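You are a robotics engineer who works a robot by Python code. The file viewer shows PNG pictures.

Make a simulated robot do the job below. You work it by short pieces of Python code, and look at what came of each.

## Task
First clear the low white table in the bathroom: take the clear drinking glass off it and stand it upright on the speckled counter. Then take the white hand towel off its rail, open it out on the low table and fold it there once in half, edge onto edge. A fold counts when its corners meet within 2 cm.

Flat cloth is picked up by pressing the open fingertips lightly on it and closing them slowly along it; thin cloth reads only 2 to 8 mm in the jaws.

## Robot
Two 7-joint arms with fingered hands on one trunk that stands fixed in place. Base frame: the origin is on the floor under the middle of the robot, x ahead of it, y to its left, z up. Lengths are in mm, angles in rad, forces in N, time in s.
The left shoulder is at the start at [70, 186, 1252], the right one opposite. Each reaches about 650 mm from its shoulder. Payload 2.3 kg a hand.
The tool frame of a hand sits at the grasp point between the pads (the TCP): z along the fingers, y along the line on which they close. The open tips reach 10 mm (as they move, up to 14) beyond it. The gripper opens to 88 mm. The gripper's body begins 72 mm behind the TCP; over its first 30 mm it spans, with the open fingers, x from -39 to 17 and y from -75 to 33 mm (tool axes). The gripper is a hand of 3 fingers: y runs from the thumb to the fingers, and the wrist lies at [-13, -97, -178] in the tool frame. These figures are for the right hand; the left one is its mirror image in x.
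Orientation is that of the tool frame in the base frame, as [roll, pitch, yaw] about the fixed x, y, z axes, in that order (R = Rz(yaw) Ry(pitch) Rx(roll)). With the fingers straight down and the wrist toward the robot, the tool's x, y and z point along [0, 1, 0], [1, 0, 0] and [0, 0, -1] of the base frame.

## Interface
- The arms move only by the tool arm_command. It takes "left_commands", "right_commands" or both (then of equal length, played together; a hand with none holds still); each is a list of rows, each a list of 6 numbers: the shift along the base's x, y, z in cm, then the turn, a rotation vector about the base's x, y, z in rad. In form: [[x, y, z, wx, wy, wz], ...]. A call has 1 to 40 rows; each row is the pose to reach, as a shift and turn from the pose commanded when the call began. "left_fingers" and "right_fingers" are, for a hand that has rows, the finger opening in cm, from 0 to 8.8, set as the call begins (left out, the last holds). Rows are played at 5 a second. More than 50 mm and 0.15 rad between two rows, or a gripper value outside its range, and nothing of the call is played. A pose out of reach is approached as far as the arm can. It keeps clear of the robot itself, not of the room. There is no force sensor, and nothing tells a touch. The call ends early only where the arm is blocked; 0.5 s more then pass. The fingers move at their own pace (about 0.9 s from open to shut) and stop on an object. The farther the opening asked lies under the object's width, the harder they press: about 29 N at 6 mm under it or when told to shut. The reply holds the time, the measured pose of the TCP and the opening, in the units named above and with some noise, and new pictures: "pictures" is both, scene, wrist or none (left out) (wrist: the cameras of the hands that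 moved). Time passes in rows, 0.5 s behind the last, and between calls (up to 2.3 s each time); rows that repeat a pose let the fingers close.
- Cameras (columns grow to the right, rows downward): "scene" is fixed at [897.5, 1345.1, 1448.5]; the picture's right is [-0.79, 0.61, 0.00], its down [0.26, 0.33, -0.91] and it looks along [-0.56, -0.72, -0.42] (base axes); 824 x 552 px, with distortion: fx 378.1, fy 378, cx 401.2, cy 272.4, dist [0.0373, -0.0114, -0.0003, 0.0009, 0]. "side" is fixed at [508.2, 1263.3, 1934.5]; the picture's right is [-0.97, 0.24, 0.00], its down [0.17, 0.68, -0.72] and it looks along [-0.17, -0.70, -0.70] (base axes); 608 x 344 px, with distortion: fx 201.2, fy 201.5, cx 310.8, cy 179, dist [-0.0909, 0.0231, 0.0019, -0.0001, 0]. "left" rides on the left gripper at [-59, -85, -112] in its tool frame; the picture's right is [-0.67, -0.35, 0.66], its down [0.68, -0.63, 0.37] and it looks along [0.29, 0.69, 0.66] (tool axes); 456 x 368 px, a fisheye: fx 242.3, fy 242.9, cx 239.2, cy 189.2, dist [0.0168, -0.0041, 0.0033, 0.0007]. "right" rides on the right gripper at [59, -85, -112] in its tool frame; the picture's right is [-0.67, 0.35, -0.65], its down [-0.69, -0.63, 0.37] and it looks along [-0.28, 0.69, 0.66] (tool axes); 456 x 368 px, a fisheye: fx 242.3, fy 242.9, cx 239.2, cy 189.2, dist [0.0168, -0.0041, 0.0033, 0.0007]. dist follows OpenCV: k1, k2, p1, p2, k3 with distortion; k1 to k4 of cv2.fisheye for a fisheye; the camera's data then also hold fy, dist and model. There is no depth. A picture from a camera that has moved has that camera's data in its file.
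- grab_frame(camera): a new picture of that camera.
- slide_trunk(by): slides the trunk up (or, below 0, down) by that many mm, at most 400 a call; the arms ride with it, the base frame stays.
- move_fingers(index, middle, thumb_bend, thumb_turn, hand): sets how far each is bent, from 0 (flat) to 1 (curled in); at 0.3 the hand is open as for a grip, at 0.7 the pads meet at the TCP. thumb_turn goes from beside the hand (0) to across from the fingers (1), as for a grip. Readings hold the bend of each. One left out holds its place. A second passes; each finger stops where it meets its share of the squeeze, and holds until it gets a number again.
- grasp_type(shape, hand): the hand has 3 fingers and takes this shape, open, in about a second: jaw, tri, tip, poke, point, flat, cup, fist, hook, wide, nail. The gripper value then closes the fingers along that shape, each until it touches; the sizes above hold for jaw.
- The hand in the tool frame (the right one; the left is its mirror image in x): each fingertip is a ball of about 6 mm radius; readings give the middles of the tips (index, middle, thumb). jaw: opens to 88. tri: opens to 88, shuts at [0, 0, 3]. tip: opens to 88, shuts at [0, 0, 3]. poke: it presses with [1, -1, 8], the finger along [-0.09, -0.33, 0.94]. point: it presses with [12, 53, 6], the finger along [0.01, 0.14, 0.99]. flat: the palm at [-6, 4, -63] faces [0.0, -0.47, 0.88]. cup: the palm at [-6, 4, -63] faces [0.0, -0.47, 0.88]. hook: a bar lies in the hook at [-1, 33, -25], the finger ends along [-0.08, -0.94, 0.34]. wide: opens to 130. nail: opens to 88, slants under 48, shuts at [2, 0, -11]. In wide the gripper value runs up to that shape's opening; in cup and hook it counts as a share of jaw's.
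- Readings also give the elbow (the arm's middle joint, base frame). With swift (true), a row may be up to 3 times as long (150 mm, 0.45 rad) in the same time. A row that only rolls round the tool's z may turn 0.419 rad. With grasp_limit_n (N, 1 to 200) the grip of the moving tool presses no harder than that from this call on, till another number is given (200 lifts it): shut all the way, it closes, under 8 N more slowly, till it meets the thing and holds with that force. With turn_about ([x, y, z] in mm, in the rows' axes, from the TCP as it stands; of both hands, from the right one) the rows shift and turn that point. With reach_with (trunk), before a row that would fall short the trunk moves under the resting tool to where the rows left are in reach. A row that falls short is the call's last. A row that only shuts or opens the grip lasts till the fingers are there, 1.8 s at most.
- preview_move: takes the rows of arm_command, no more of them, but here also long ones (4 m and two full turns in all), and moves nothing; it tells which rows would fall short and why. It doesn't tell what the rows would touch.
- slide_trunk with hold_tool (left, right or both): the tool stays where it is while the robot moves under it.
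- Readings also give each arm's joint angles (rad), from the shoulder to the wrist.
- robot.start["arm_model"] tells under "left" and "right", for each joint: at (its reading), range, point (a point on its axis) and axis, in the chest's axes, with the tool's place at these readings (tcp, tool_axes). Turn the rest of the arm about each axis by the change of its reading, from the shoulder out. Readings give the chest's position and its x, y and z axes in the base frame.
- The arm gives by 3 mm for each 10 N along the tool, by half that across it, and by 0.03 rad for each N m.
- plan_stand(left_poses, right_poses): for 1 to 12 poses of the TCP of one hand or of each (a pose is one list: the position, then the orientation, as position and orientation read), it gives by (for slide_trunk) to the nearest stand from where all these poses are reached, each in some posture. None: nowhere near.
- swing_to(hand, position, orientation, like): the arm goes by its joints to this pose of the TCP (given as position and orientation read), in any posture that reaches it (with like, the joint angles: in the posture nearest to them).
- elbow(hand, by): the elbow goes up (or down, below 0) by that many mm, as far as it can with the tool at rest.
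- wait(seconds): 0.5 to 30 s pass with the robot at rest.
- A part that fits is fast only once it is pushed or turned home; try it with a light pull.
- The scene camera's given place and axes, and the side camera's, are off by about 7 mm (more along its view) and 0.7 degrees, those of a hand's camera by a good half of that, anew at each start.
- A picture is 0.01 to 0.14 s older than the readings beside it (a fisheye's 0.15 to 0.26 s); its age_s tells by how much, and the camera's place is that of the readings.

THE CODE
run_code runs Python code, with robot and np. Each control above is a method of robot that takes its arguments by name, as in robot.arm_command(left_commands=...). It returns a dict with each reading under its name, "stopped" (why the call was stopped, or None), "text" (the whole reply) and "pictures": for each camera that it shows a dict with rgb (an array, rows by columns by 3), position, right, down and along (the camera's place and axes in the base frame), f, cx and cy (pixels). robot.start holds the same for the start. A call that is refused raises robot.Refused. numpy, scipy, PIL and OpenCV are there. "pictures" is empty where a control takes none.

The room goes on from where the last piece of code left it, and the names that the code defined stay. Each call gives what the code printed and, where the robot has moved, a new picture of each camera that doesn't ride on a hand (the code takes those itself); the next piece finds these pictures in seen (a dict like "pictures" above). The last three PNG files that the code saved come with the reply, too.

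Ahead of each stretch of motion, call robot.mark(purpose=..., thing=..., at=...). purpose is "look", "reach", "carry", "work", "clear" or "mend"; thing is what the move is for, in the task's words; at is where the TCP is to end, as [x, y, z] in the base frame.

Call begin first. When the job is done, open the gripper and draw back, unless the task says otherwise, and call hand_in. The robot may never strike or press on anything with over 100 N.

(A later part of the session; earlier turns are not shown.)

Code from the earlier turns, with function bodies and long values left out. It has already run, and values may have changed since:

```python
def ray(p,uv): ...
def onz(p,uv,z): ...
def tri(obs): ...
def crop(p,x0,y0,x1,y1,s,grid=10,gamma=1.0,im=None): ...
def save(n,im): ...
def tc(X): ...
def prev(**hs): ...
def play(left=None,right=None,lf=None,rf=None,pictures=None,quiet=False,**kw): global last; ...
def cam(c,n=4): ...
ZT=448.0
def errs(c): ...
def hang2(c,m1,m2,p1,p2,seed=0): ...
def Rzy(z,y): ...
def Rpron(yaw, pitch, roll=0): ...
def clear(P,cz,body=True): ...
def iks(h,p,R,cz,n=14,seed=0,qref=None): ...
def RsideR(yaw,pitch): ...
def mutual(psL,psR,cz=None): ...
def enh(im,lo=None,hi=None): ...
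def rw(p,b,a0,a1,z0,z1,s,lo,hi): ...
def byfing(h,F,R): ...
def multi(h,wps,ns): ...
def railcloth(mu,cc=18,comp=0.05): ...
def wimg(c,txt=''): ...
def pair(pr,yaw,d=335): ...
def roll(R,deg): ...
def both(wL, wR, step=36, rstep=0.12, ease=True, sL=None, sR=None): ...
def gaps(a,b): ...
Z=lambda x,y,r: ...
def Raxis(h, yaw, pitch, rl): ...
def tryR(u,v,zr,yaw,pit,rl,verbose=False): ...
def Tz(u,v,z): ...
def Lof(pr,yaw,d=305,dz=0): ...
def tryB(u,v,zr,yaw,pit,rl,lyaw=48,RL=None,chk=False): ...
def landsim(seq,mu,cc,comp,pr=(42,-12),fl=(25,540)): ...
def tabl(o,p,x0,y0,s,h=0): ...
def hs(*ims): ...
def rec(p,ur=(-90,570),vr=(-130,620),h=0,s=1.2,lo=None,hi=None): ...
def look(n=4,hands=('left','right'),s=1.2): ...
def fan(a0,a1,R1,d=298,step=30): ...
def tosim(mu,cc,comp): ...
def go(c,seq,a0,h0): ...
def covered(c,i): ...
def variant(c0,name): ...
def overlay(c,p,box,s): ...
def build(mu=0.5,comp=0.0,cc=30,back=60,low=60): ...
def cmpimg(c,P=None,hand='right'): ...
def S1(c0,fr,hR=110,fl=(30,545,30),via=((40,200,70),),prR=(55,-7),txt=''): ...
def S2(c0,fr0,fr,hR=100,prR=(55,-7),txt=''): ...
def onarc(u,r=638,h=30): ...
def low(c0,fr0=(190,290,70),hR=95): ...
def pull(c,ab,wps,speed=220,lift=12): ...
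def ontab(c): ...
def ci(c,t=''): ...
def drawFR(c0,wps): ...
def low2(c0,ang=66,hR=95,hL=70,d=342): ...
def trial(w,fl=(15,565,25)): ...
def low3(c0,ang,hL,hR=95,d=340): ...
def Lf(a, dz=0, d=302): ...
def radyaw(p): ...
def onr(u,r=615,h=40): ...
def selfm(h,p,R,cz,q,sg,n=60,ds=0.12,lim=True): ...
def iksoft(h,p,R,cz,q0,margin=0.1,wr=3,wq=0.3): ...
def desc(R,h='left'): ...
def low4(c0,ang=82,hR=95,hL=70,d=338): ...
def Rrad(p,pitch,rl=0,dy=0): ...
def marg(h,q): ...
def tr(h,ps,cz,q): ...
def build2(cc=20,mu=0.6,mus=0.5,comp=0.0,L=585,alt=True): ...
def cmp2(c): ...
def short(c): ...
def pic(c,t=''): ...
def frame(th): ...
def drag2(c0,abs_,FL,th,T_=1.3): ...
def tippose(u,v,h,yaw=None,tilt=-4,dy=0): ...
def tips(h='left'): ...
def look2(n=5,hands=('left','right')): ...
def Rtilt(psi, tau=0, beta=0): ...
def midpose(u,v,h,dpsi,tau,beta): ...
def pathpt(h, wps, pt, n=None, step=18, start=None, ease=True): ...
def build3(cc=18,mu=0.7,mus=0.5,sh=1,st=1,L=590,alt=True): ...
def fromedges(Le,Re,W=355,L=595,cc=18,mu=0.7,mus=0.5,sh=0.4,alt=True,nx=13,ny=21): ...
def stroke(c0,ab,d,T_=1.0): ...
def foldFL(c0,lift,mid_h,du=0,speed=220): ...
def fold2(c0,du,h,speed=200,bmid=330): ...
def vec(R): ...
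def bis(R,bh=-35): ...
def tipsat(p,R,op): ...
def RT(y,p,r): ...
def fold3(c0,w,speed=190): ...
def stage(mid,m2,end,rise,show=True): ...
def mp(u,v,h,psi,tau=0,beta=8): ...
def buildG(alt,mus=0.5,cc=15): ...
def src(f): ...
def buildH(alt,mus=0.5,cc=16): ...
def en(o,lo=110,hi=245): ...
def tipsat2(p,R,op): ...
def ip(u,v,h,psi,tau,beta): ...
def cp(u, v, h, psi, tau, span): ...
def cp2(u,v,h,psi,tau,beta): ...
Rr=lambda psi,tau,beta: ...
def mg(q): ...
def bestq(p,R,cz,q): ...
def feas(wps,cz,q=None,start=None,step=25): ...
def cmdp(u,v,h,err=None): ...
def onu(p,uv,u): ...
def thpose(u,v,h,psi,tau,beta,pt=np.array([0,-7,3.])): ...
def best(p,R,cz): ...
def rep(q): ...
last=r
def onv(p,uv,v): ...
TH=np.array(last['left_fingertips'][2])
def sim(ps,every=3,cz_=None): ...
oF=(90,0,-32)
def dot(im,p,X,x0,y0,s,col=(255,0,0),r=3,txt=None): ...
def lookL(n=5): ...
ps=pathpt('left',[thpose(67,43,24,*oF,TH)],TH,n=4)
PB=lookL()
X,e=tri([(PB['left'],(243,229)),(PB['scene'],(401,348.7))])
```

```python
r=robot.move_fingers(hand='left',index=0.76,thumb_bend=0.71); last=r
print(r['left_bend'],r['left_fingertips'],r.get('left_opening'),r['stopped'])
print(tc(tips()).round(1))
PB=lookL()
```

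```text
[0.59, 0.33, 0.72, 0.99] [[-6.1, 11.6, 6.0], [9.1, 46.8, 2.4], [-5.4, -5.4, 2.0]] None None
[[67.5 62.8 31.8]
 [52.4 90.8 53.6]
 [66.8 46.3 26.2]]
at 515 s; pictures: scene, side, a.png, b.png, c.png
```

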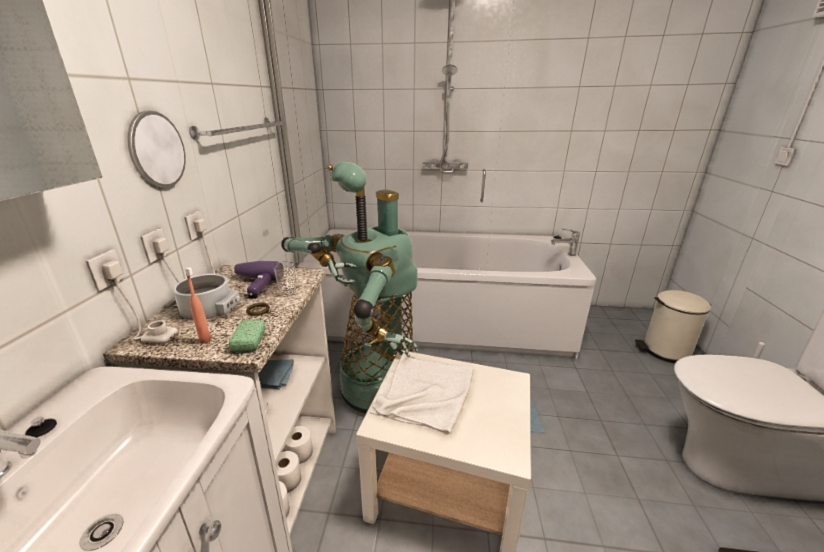

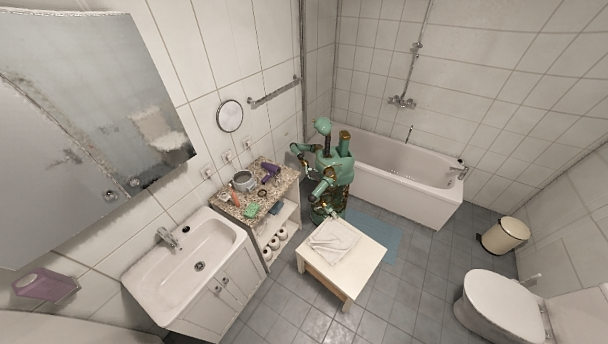

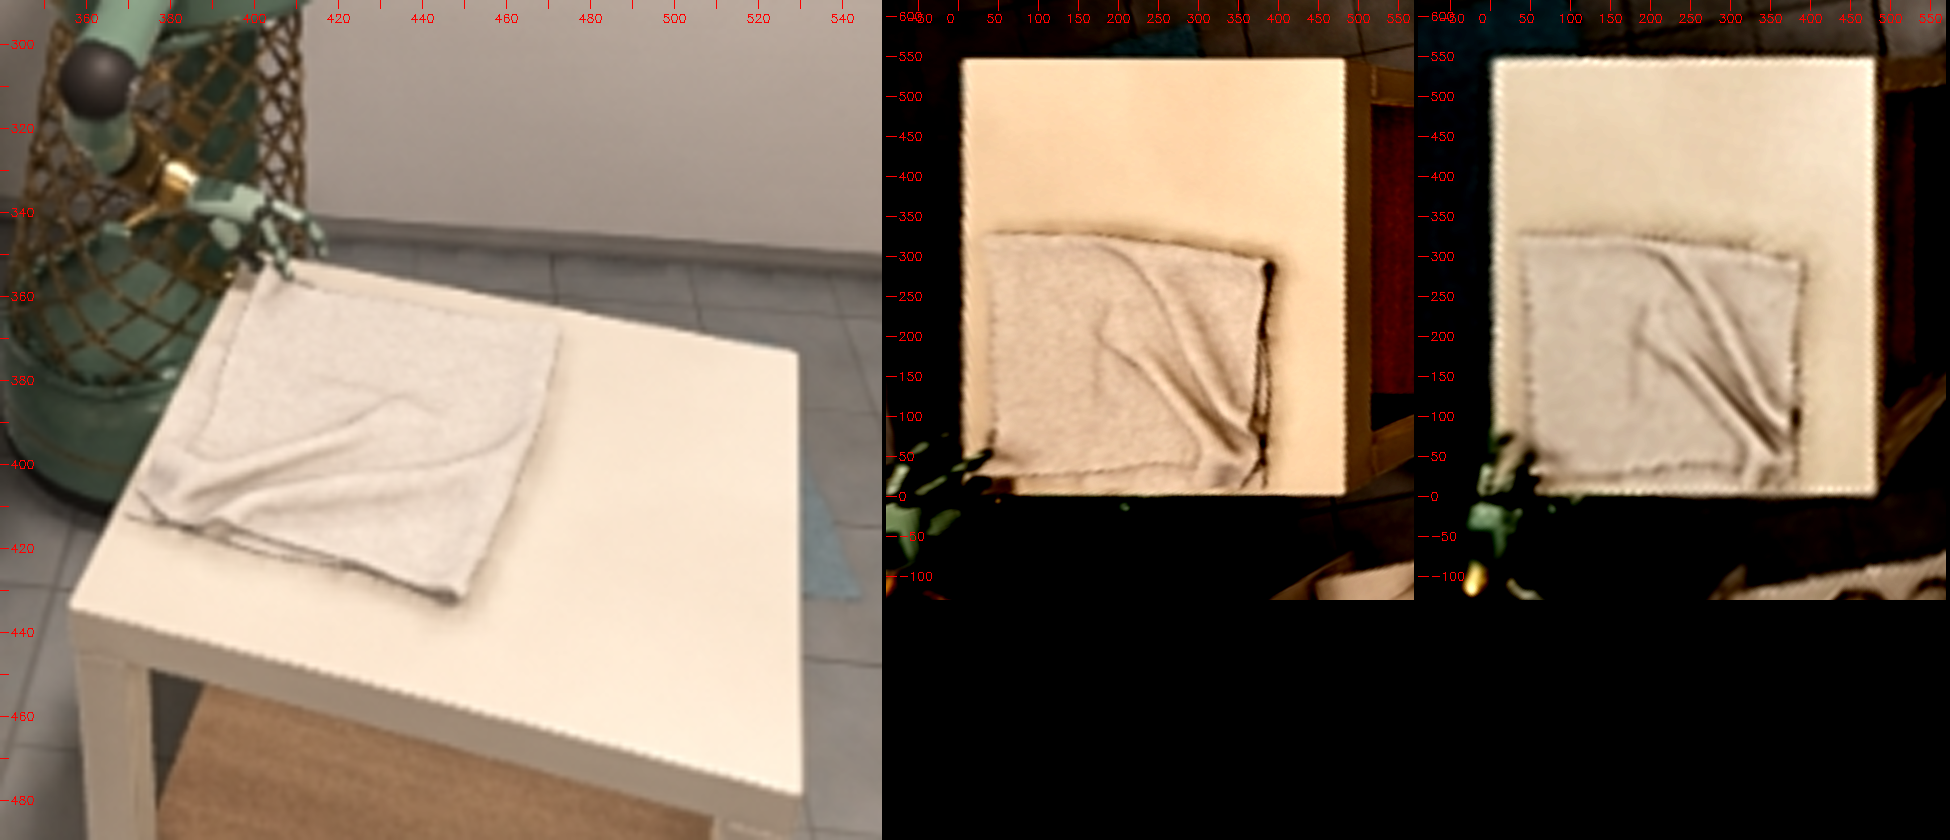

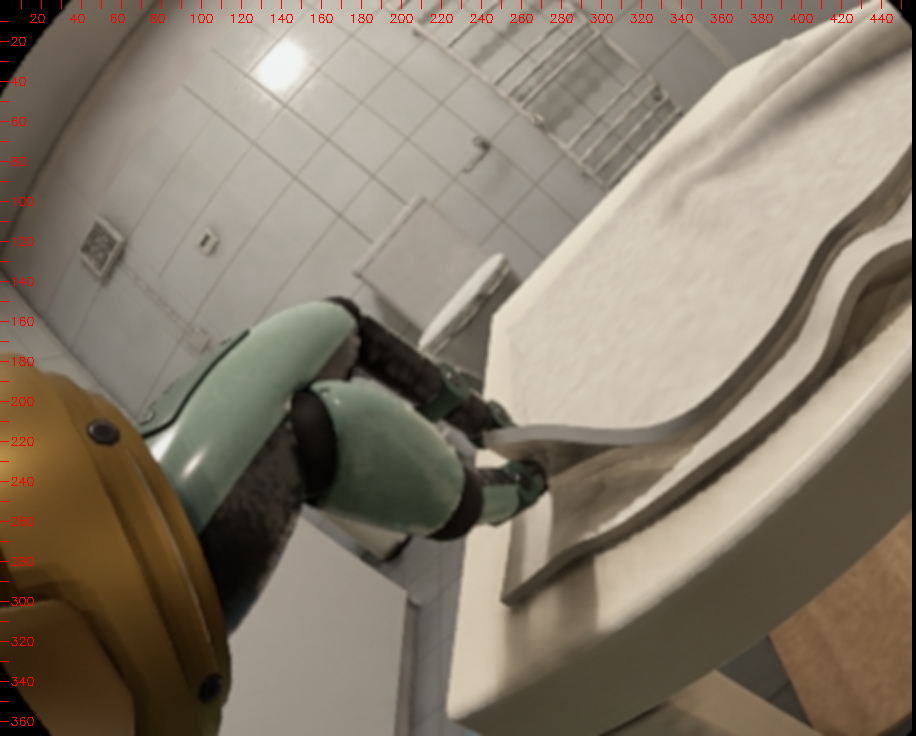

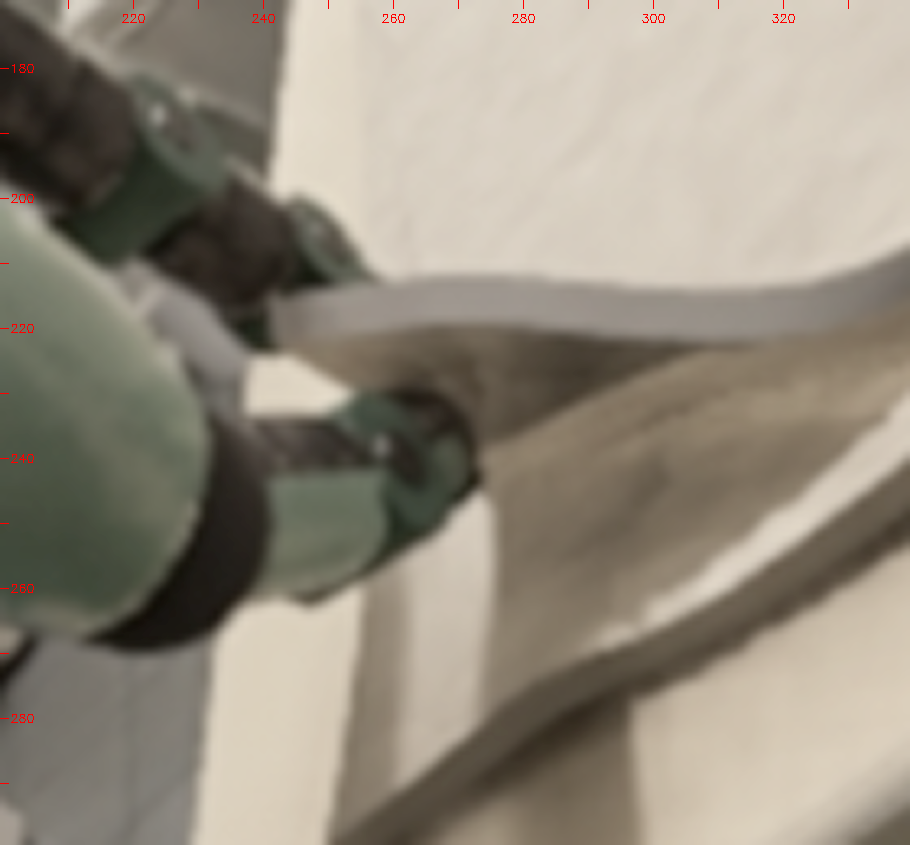

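```python
p=PB['left']
print('B',tc(onz(p,(223.5,358),ZT)).round(1),'NL',tc(onz(p,(250.5,298),ZT+5)).round(1))
for u in (52,57,62): print(tc(onu(p,(241.5,216),u)).round(1))
wps=[thpose(58,50,48,*oF,TH),thpose(34,50,48,*oF,TH),thpose(31,47,28,*oF,TH)]
ps=pathpt('left',wps,TH,step=9)
sim(ps); prev(left=ps)
```

```text
B [-2.4  5.4  0. ] NL [28.2 39.7  5. ]
[-109.2 -142.5 -410.5]
[-112.1 -155.5 -406.7]
[-115.  -168.4 -402.9]
   [1.34, 0.6, 0.38, 2.21, 1.44, 1.53, 0.81] 0 ([62.0, 47.0, 44.0], 'elb', [254.0, 309.0, 754.0], 'env', 76, 'mut', 87)
   [1.28, 0.58, 0.39, 2.27, 1.43, 1.52, 0.94] 0 ([39.0, 51.0, 48.0], 'elb', [253.0, 303.0, 741.0], 'env', 58, 'mut', 84)
   [1.19, 0.53, 0.43, 2.19, 1.43, 1.5, 0.94] 0 ([31.0, 47.0, 31.0], 'elb', [251.0, 293.0, 724.0], 'env', 49, 'mut', 90)
   [1.18, 0.52, 0.43, 2.17, 1.43, 1.5, 0.94] 0 ([31.0, 47.0, 28.0], 'elb', [251.0, 292.0, 722.0], 'env', 49, 'mut', 91)
every row is in reach
left fingertips at the last pose, as now bent (base frame): [[50.0, 340.0, 483.0], [21.0, 355.0, 505.0], [58.0, 326.0, 478.0]]
at 515 s; pictures: scene, side
```

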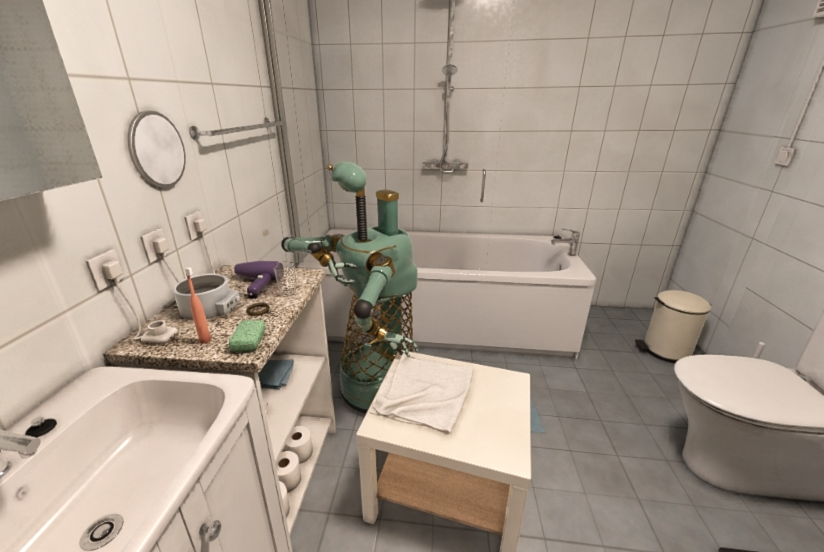

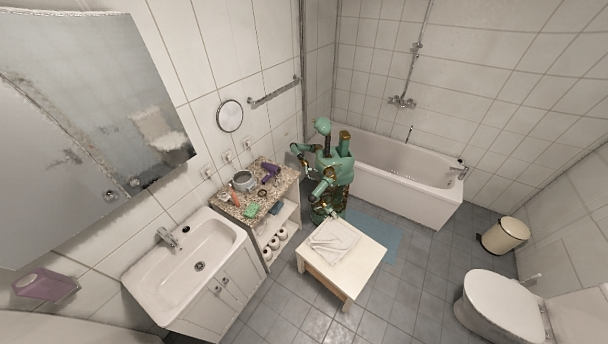

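```python
robot.mark(purpose='work',thing='fold the hand towel: left corner onto corner',at=ps[-1][0].round().tolist())
play(left=ps)
print(tc(tips()).round(1),last['left_bend'])
PB0=PB; PB=lookL()
```

```text
left p [ 51.  326.7 481.7] err [-0.8  0.1 -1.3] rot err 0.005 w 0.2 q [1.18, 0.527, 0.433, 2.178, 1.429, 1.506, 0.946] elbow [248.6, 293.5, 722.4]
t 516.9 chest [2.1, 0.9, 816.8] stopped None
[[31.8 63.8 34. ]
 [16.4 94.7 56.5]
 [30.6 50.1 29.2]] [0.61, 0.33, 0.71, 0.99]
at 517 s; pictures: scene, side, a.png, b.png, c.png
```

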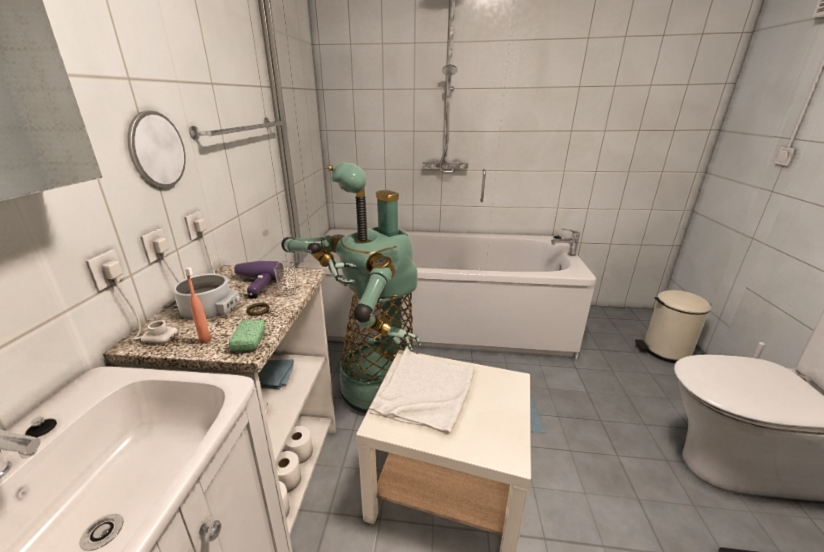

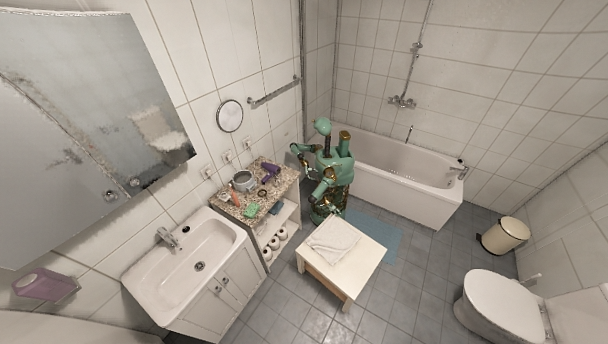

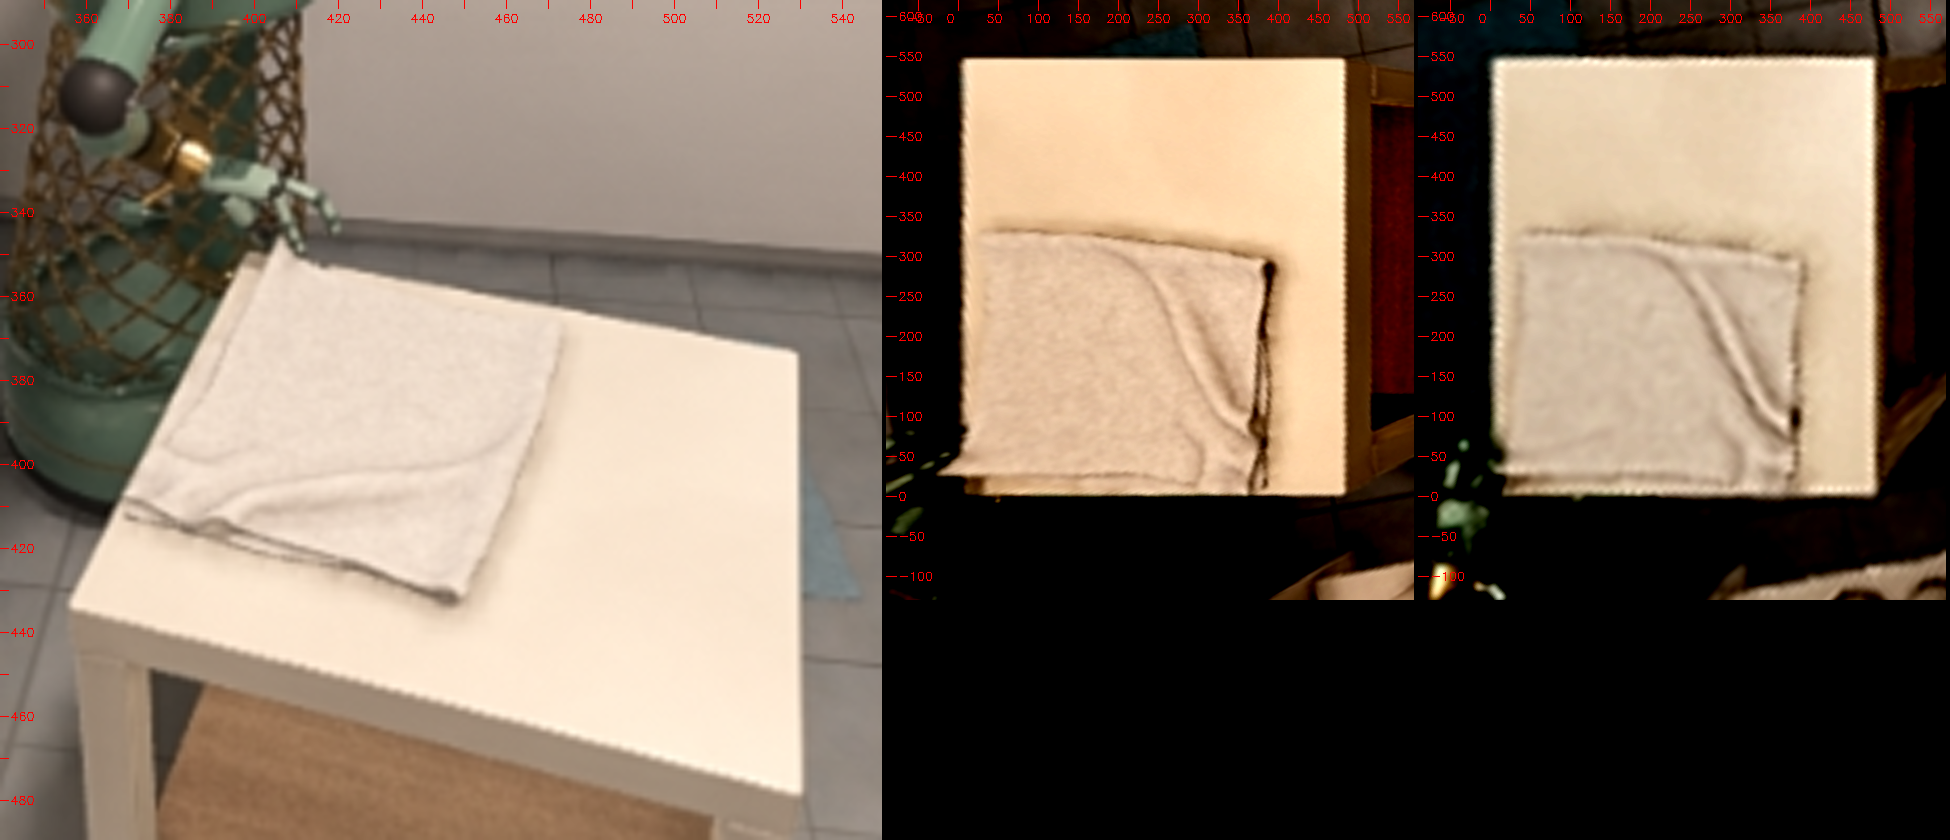

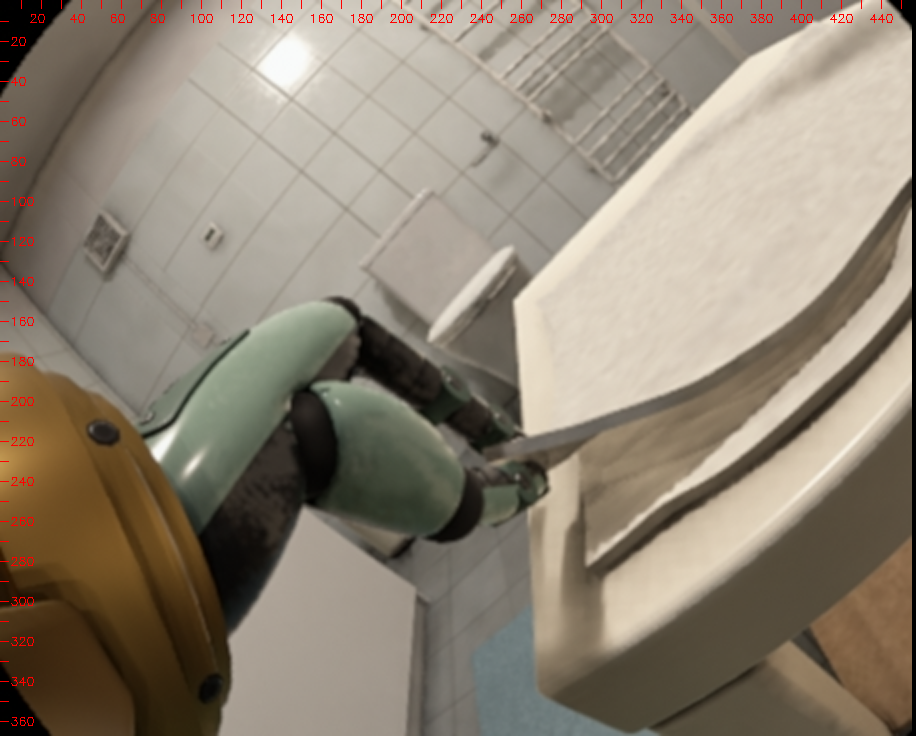

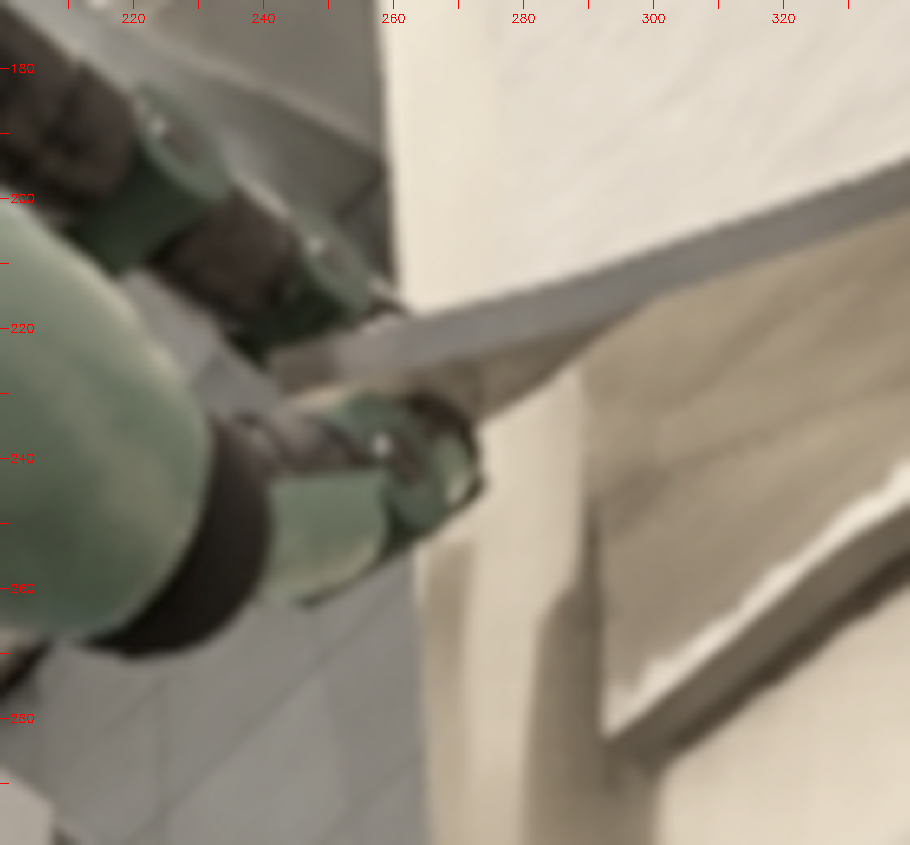

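```python
PB={c:cam(c,8) for c in ('left','scene','side')}
p=PB['left']
save('a.png',hs(crop(p,225,200,325,300,8,gamma=0.8),crop(p,255,320,305,368,12)))
save('b.png',hs(crop(PB['scene'],380,330,430,380,16),crop(PB['scene'],358,385,408,435,16)))
print('NL',tc(onz(p,(292.5,283),ZT+5)).round(1),tc(onz(p,(292.5,283),ZT+7)).round(1))
X,e=tri([(PB['left'],(241.5,225)),(PB['scene'],(404.7,345.3))]); print(tc(X).round(1),e)
print(tc(p['position']))
d=ray(p,(241.5,225))
for t in (120,130,140,150): print(tc(p['position']+t*d).round(1))
```

```text
NL [27.4 32.5  5. ] [28.7 30.   7. ]
[34.6 37.8 52.6] [array([0.8, 0.1]), array([ 0. , -0.1])]
[ 84.9 -77.1  92.1]
[38.8 27.7 56.4]
[34.9 36.5 53.4]
[31.1 45.2 50.4]
[27.2 53.9 47.4]
at 517 s; pictures: a.png, b.png
```

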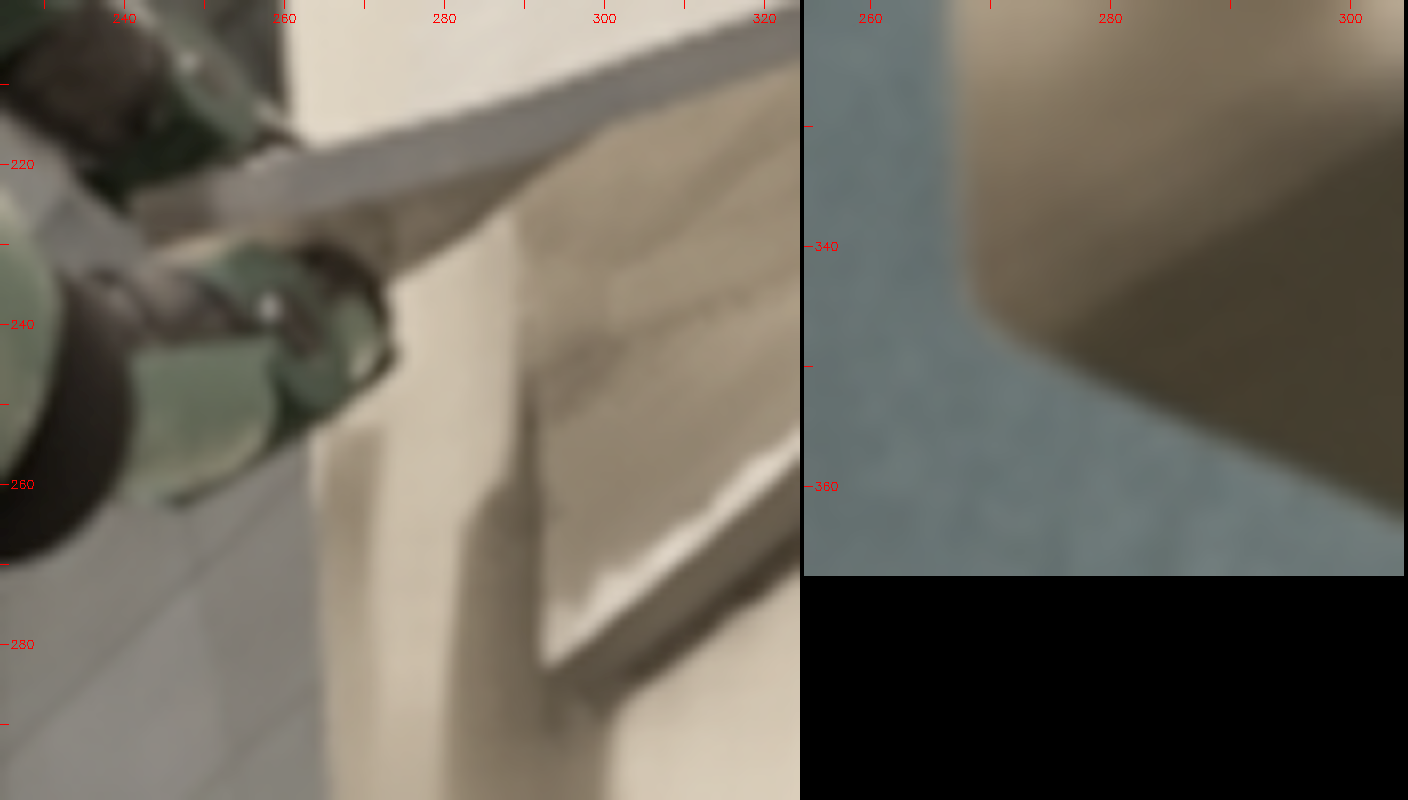

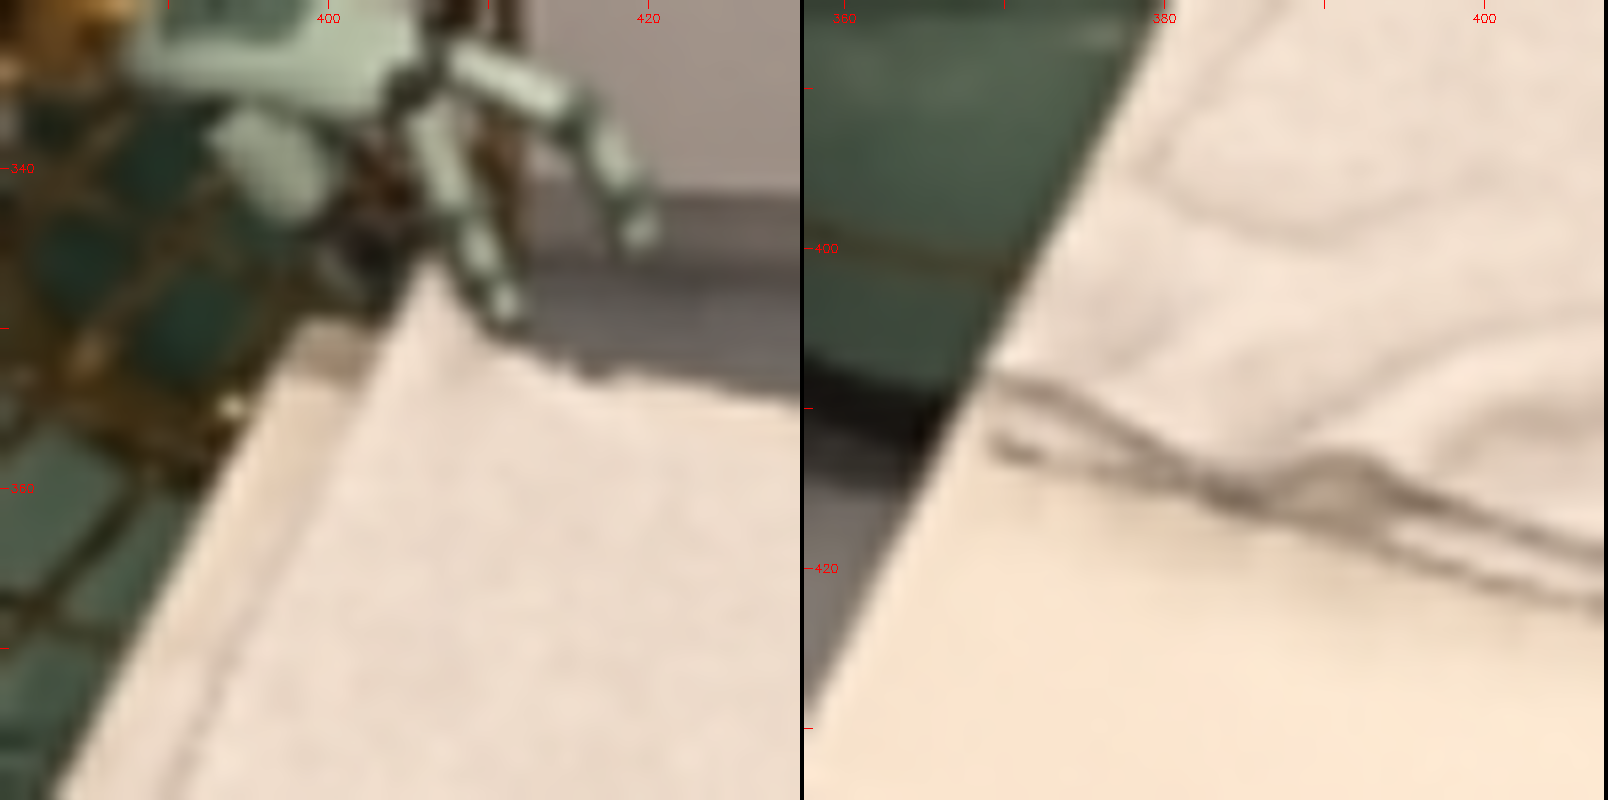

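```python
ps=pathpt('left',[thpose(30,46,16,*oF,TH)],TH,n=3)
play(left=ps)
print(tc(tips()).round(1),last['left_bend'])
r=robot.move_fingers(hand='left',index=0.36); last=r
print(tc(tips()).round(1),last['left_bend'])
PB0=PB; PB=lookL()
```

```text
left p [ 51.7 325.1 470.3] err [ 0.1 -0.1 -0.7] rot err 0.005 w 0.7 q [1.138, 0.504, 0.442, 2.114, 1.428, 1.492, 0.927] elbow [248.7, 289.6, 712.8]
t 517.9 chest [2.1, 0.9, 816.8] stopped None
[[31.4 62.1 22.6]
 [16.1 93.  45.1]
 [30.2 48.4 17.8]] [0.61, 0.33, 0.71, 0.99]
[[28.3 81.  34.1]
 [15.9 93.  45.2]
 [30.1 48.4 17.9]] [0.42, 0.33, 0.71, 0.99]
at 519 s; pictures: scene, side, a.png, b.png, c.png
```

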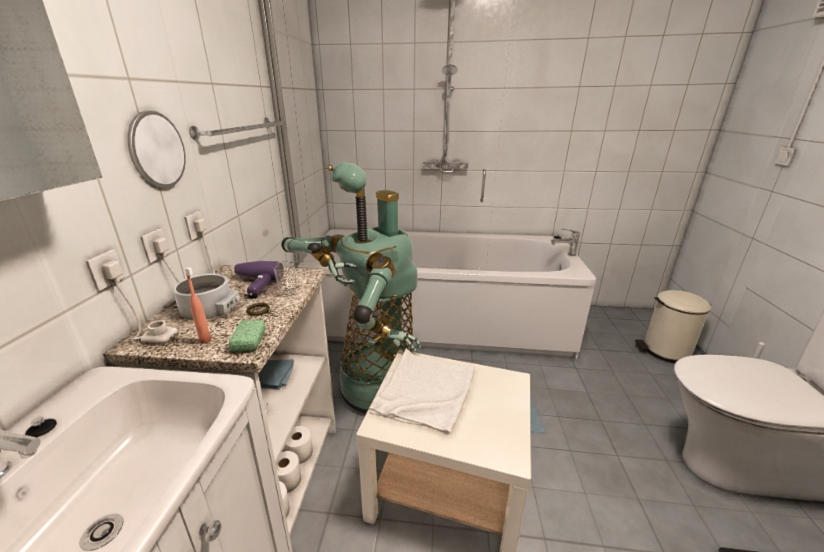

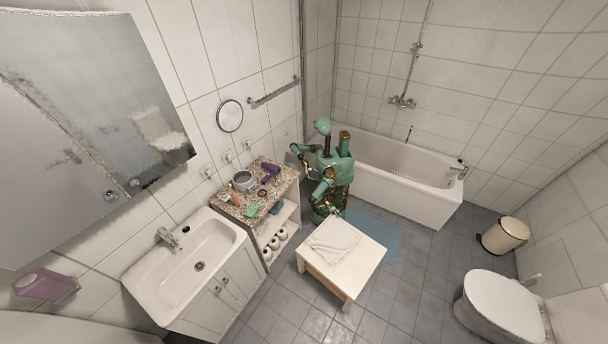

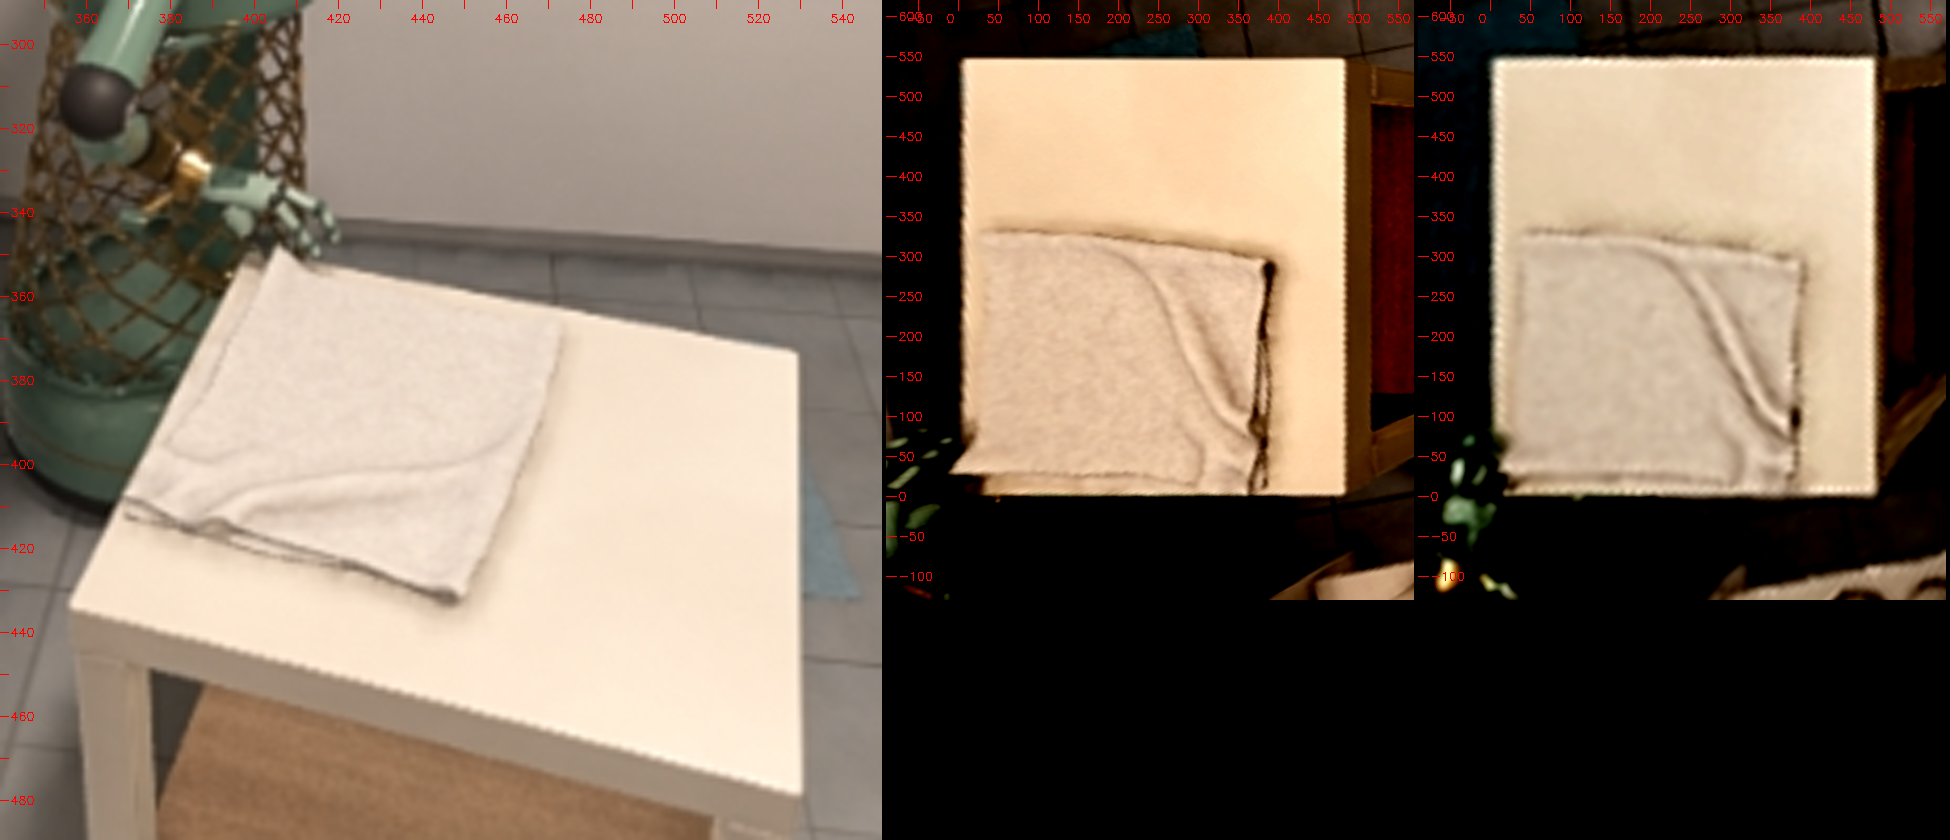

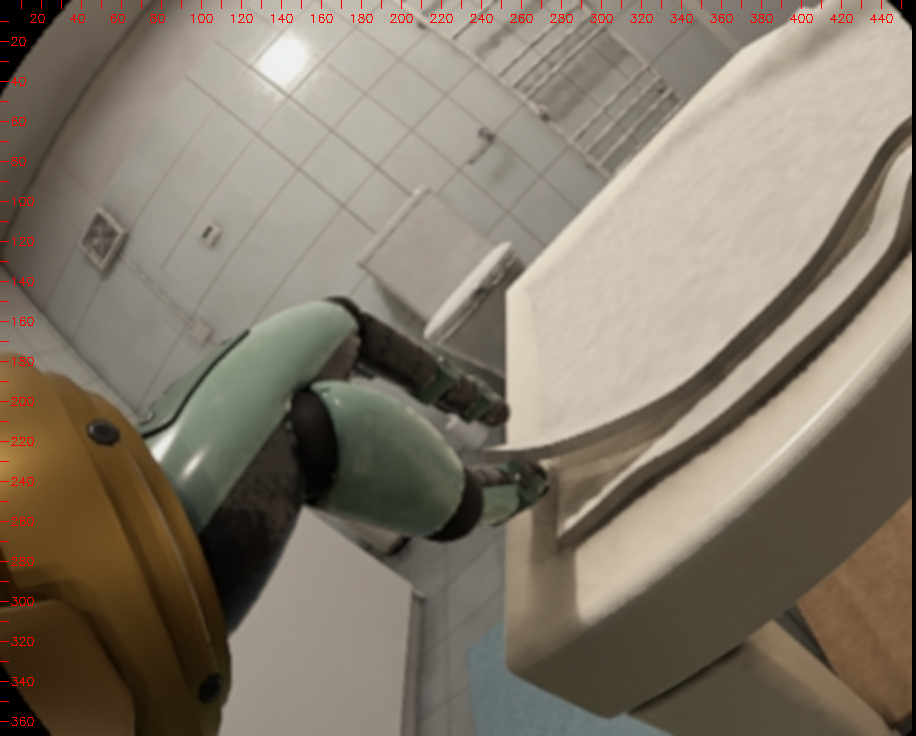

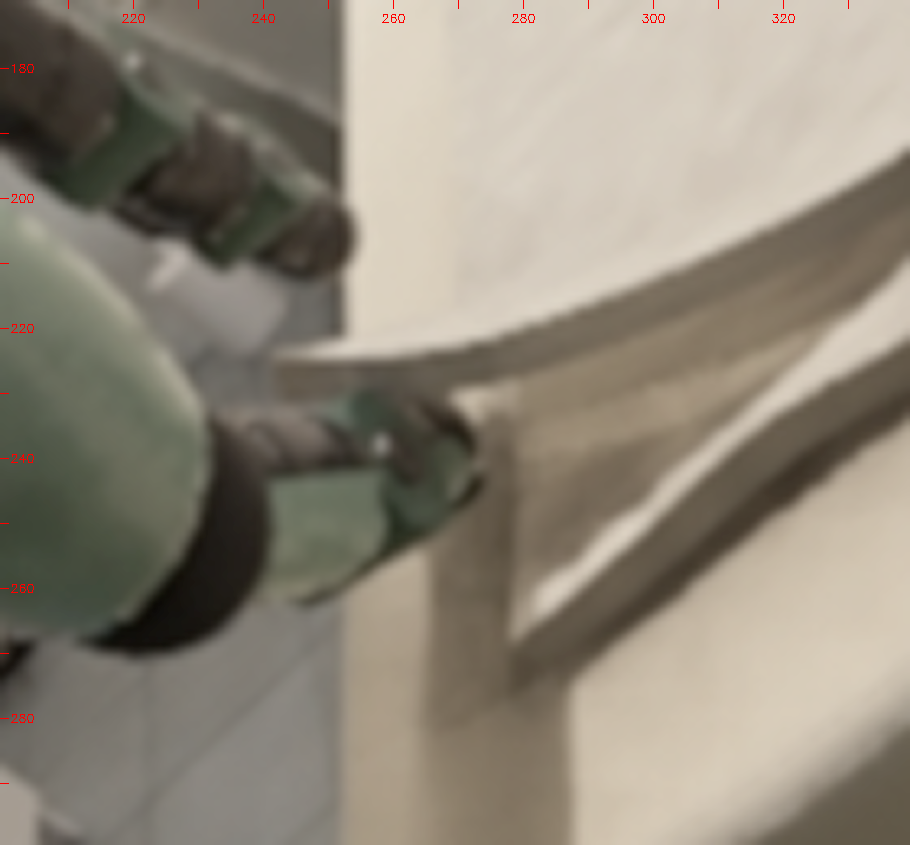

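```python
ps=pathpt('left',[thpose(30,25,15,*oF,TH),thpose(32,5,18,*oF,TH),thpose(45,-10,30,*oF,TH)],TH,step=10)
sim(ps)
robot.mark(purpose='clear',thing='left corner of the hand towel',at=ps[-1][0].round().tolist())
play(left=ps)
print(tc(tips()).round(1),last['left_bend'])
PB0=PB; PB=lookL()
```

```text
[1.14, 0.45, 0.5, 2.07, 1.5, 1.52, 0.9] 0 ([30.0, 25.0, 15.0], 'elb', [254.0, 276.0, 713.0], 'env', 43, 'mut', 93)
   [1.18, 0.41, 0.56, 2.05, 1.59, 1.56, 0.87] 0 ([35.0, 1.0, 20.0], 'elb', [261.0, 266.0, 718.0], 'env', 44, 'mut', 83)
   [1.24, 0.42, 0.59, 2.07, 1.63, 1.59, 0.84] 0 ([45.0, -10.0, 30.0], 'elb', [267.0, 267.0, 730.0], 'env', 52, 'mut', 74)
left p [ 95.3 285.6 485.5] err [-0.5 -2.1  0.5] rot err 0.006 w 37.3 q [1.243, 0.412, 0.583, 2.079, 1.634, 1.587, 0.85] elbow [264.3, 266.2, 730.3]
t 521.2 chest [2.3, 0.6, 816.8] stopped None
[[44.  35.9 59.3]
 [29.6 35.8 60.1]
 [43.6 -8.9 33. ]] [0.32, 0.33, 0.72, 0.99]
at 521 s; pictures: scene, side, a.png, b.png, c.png
```

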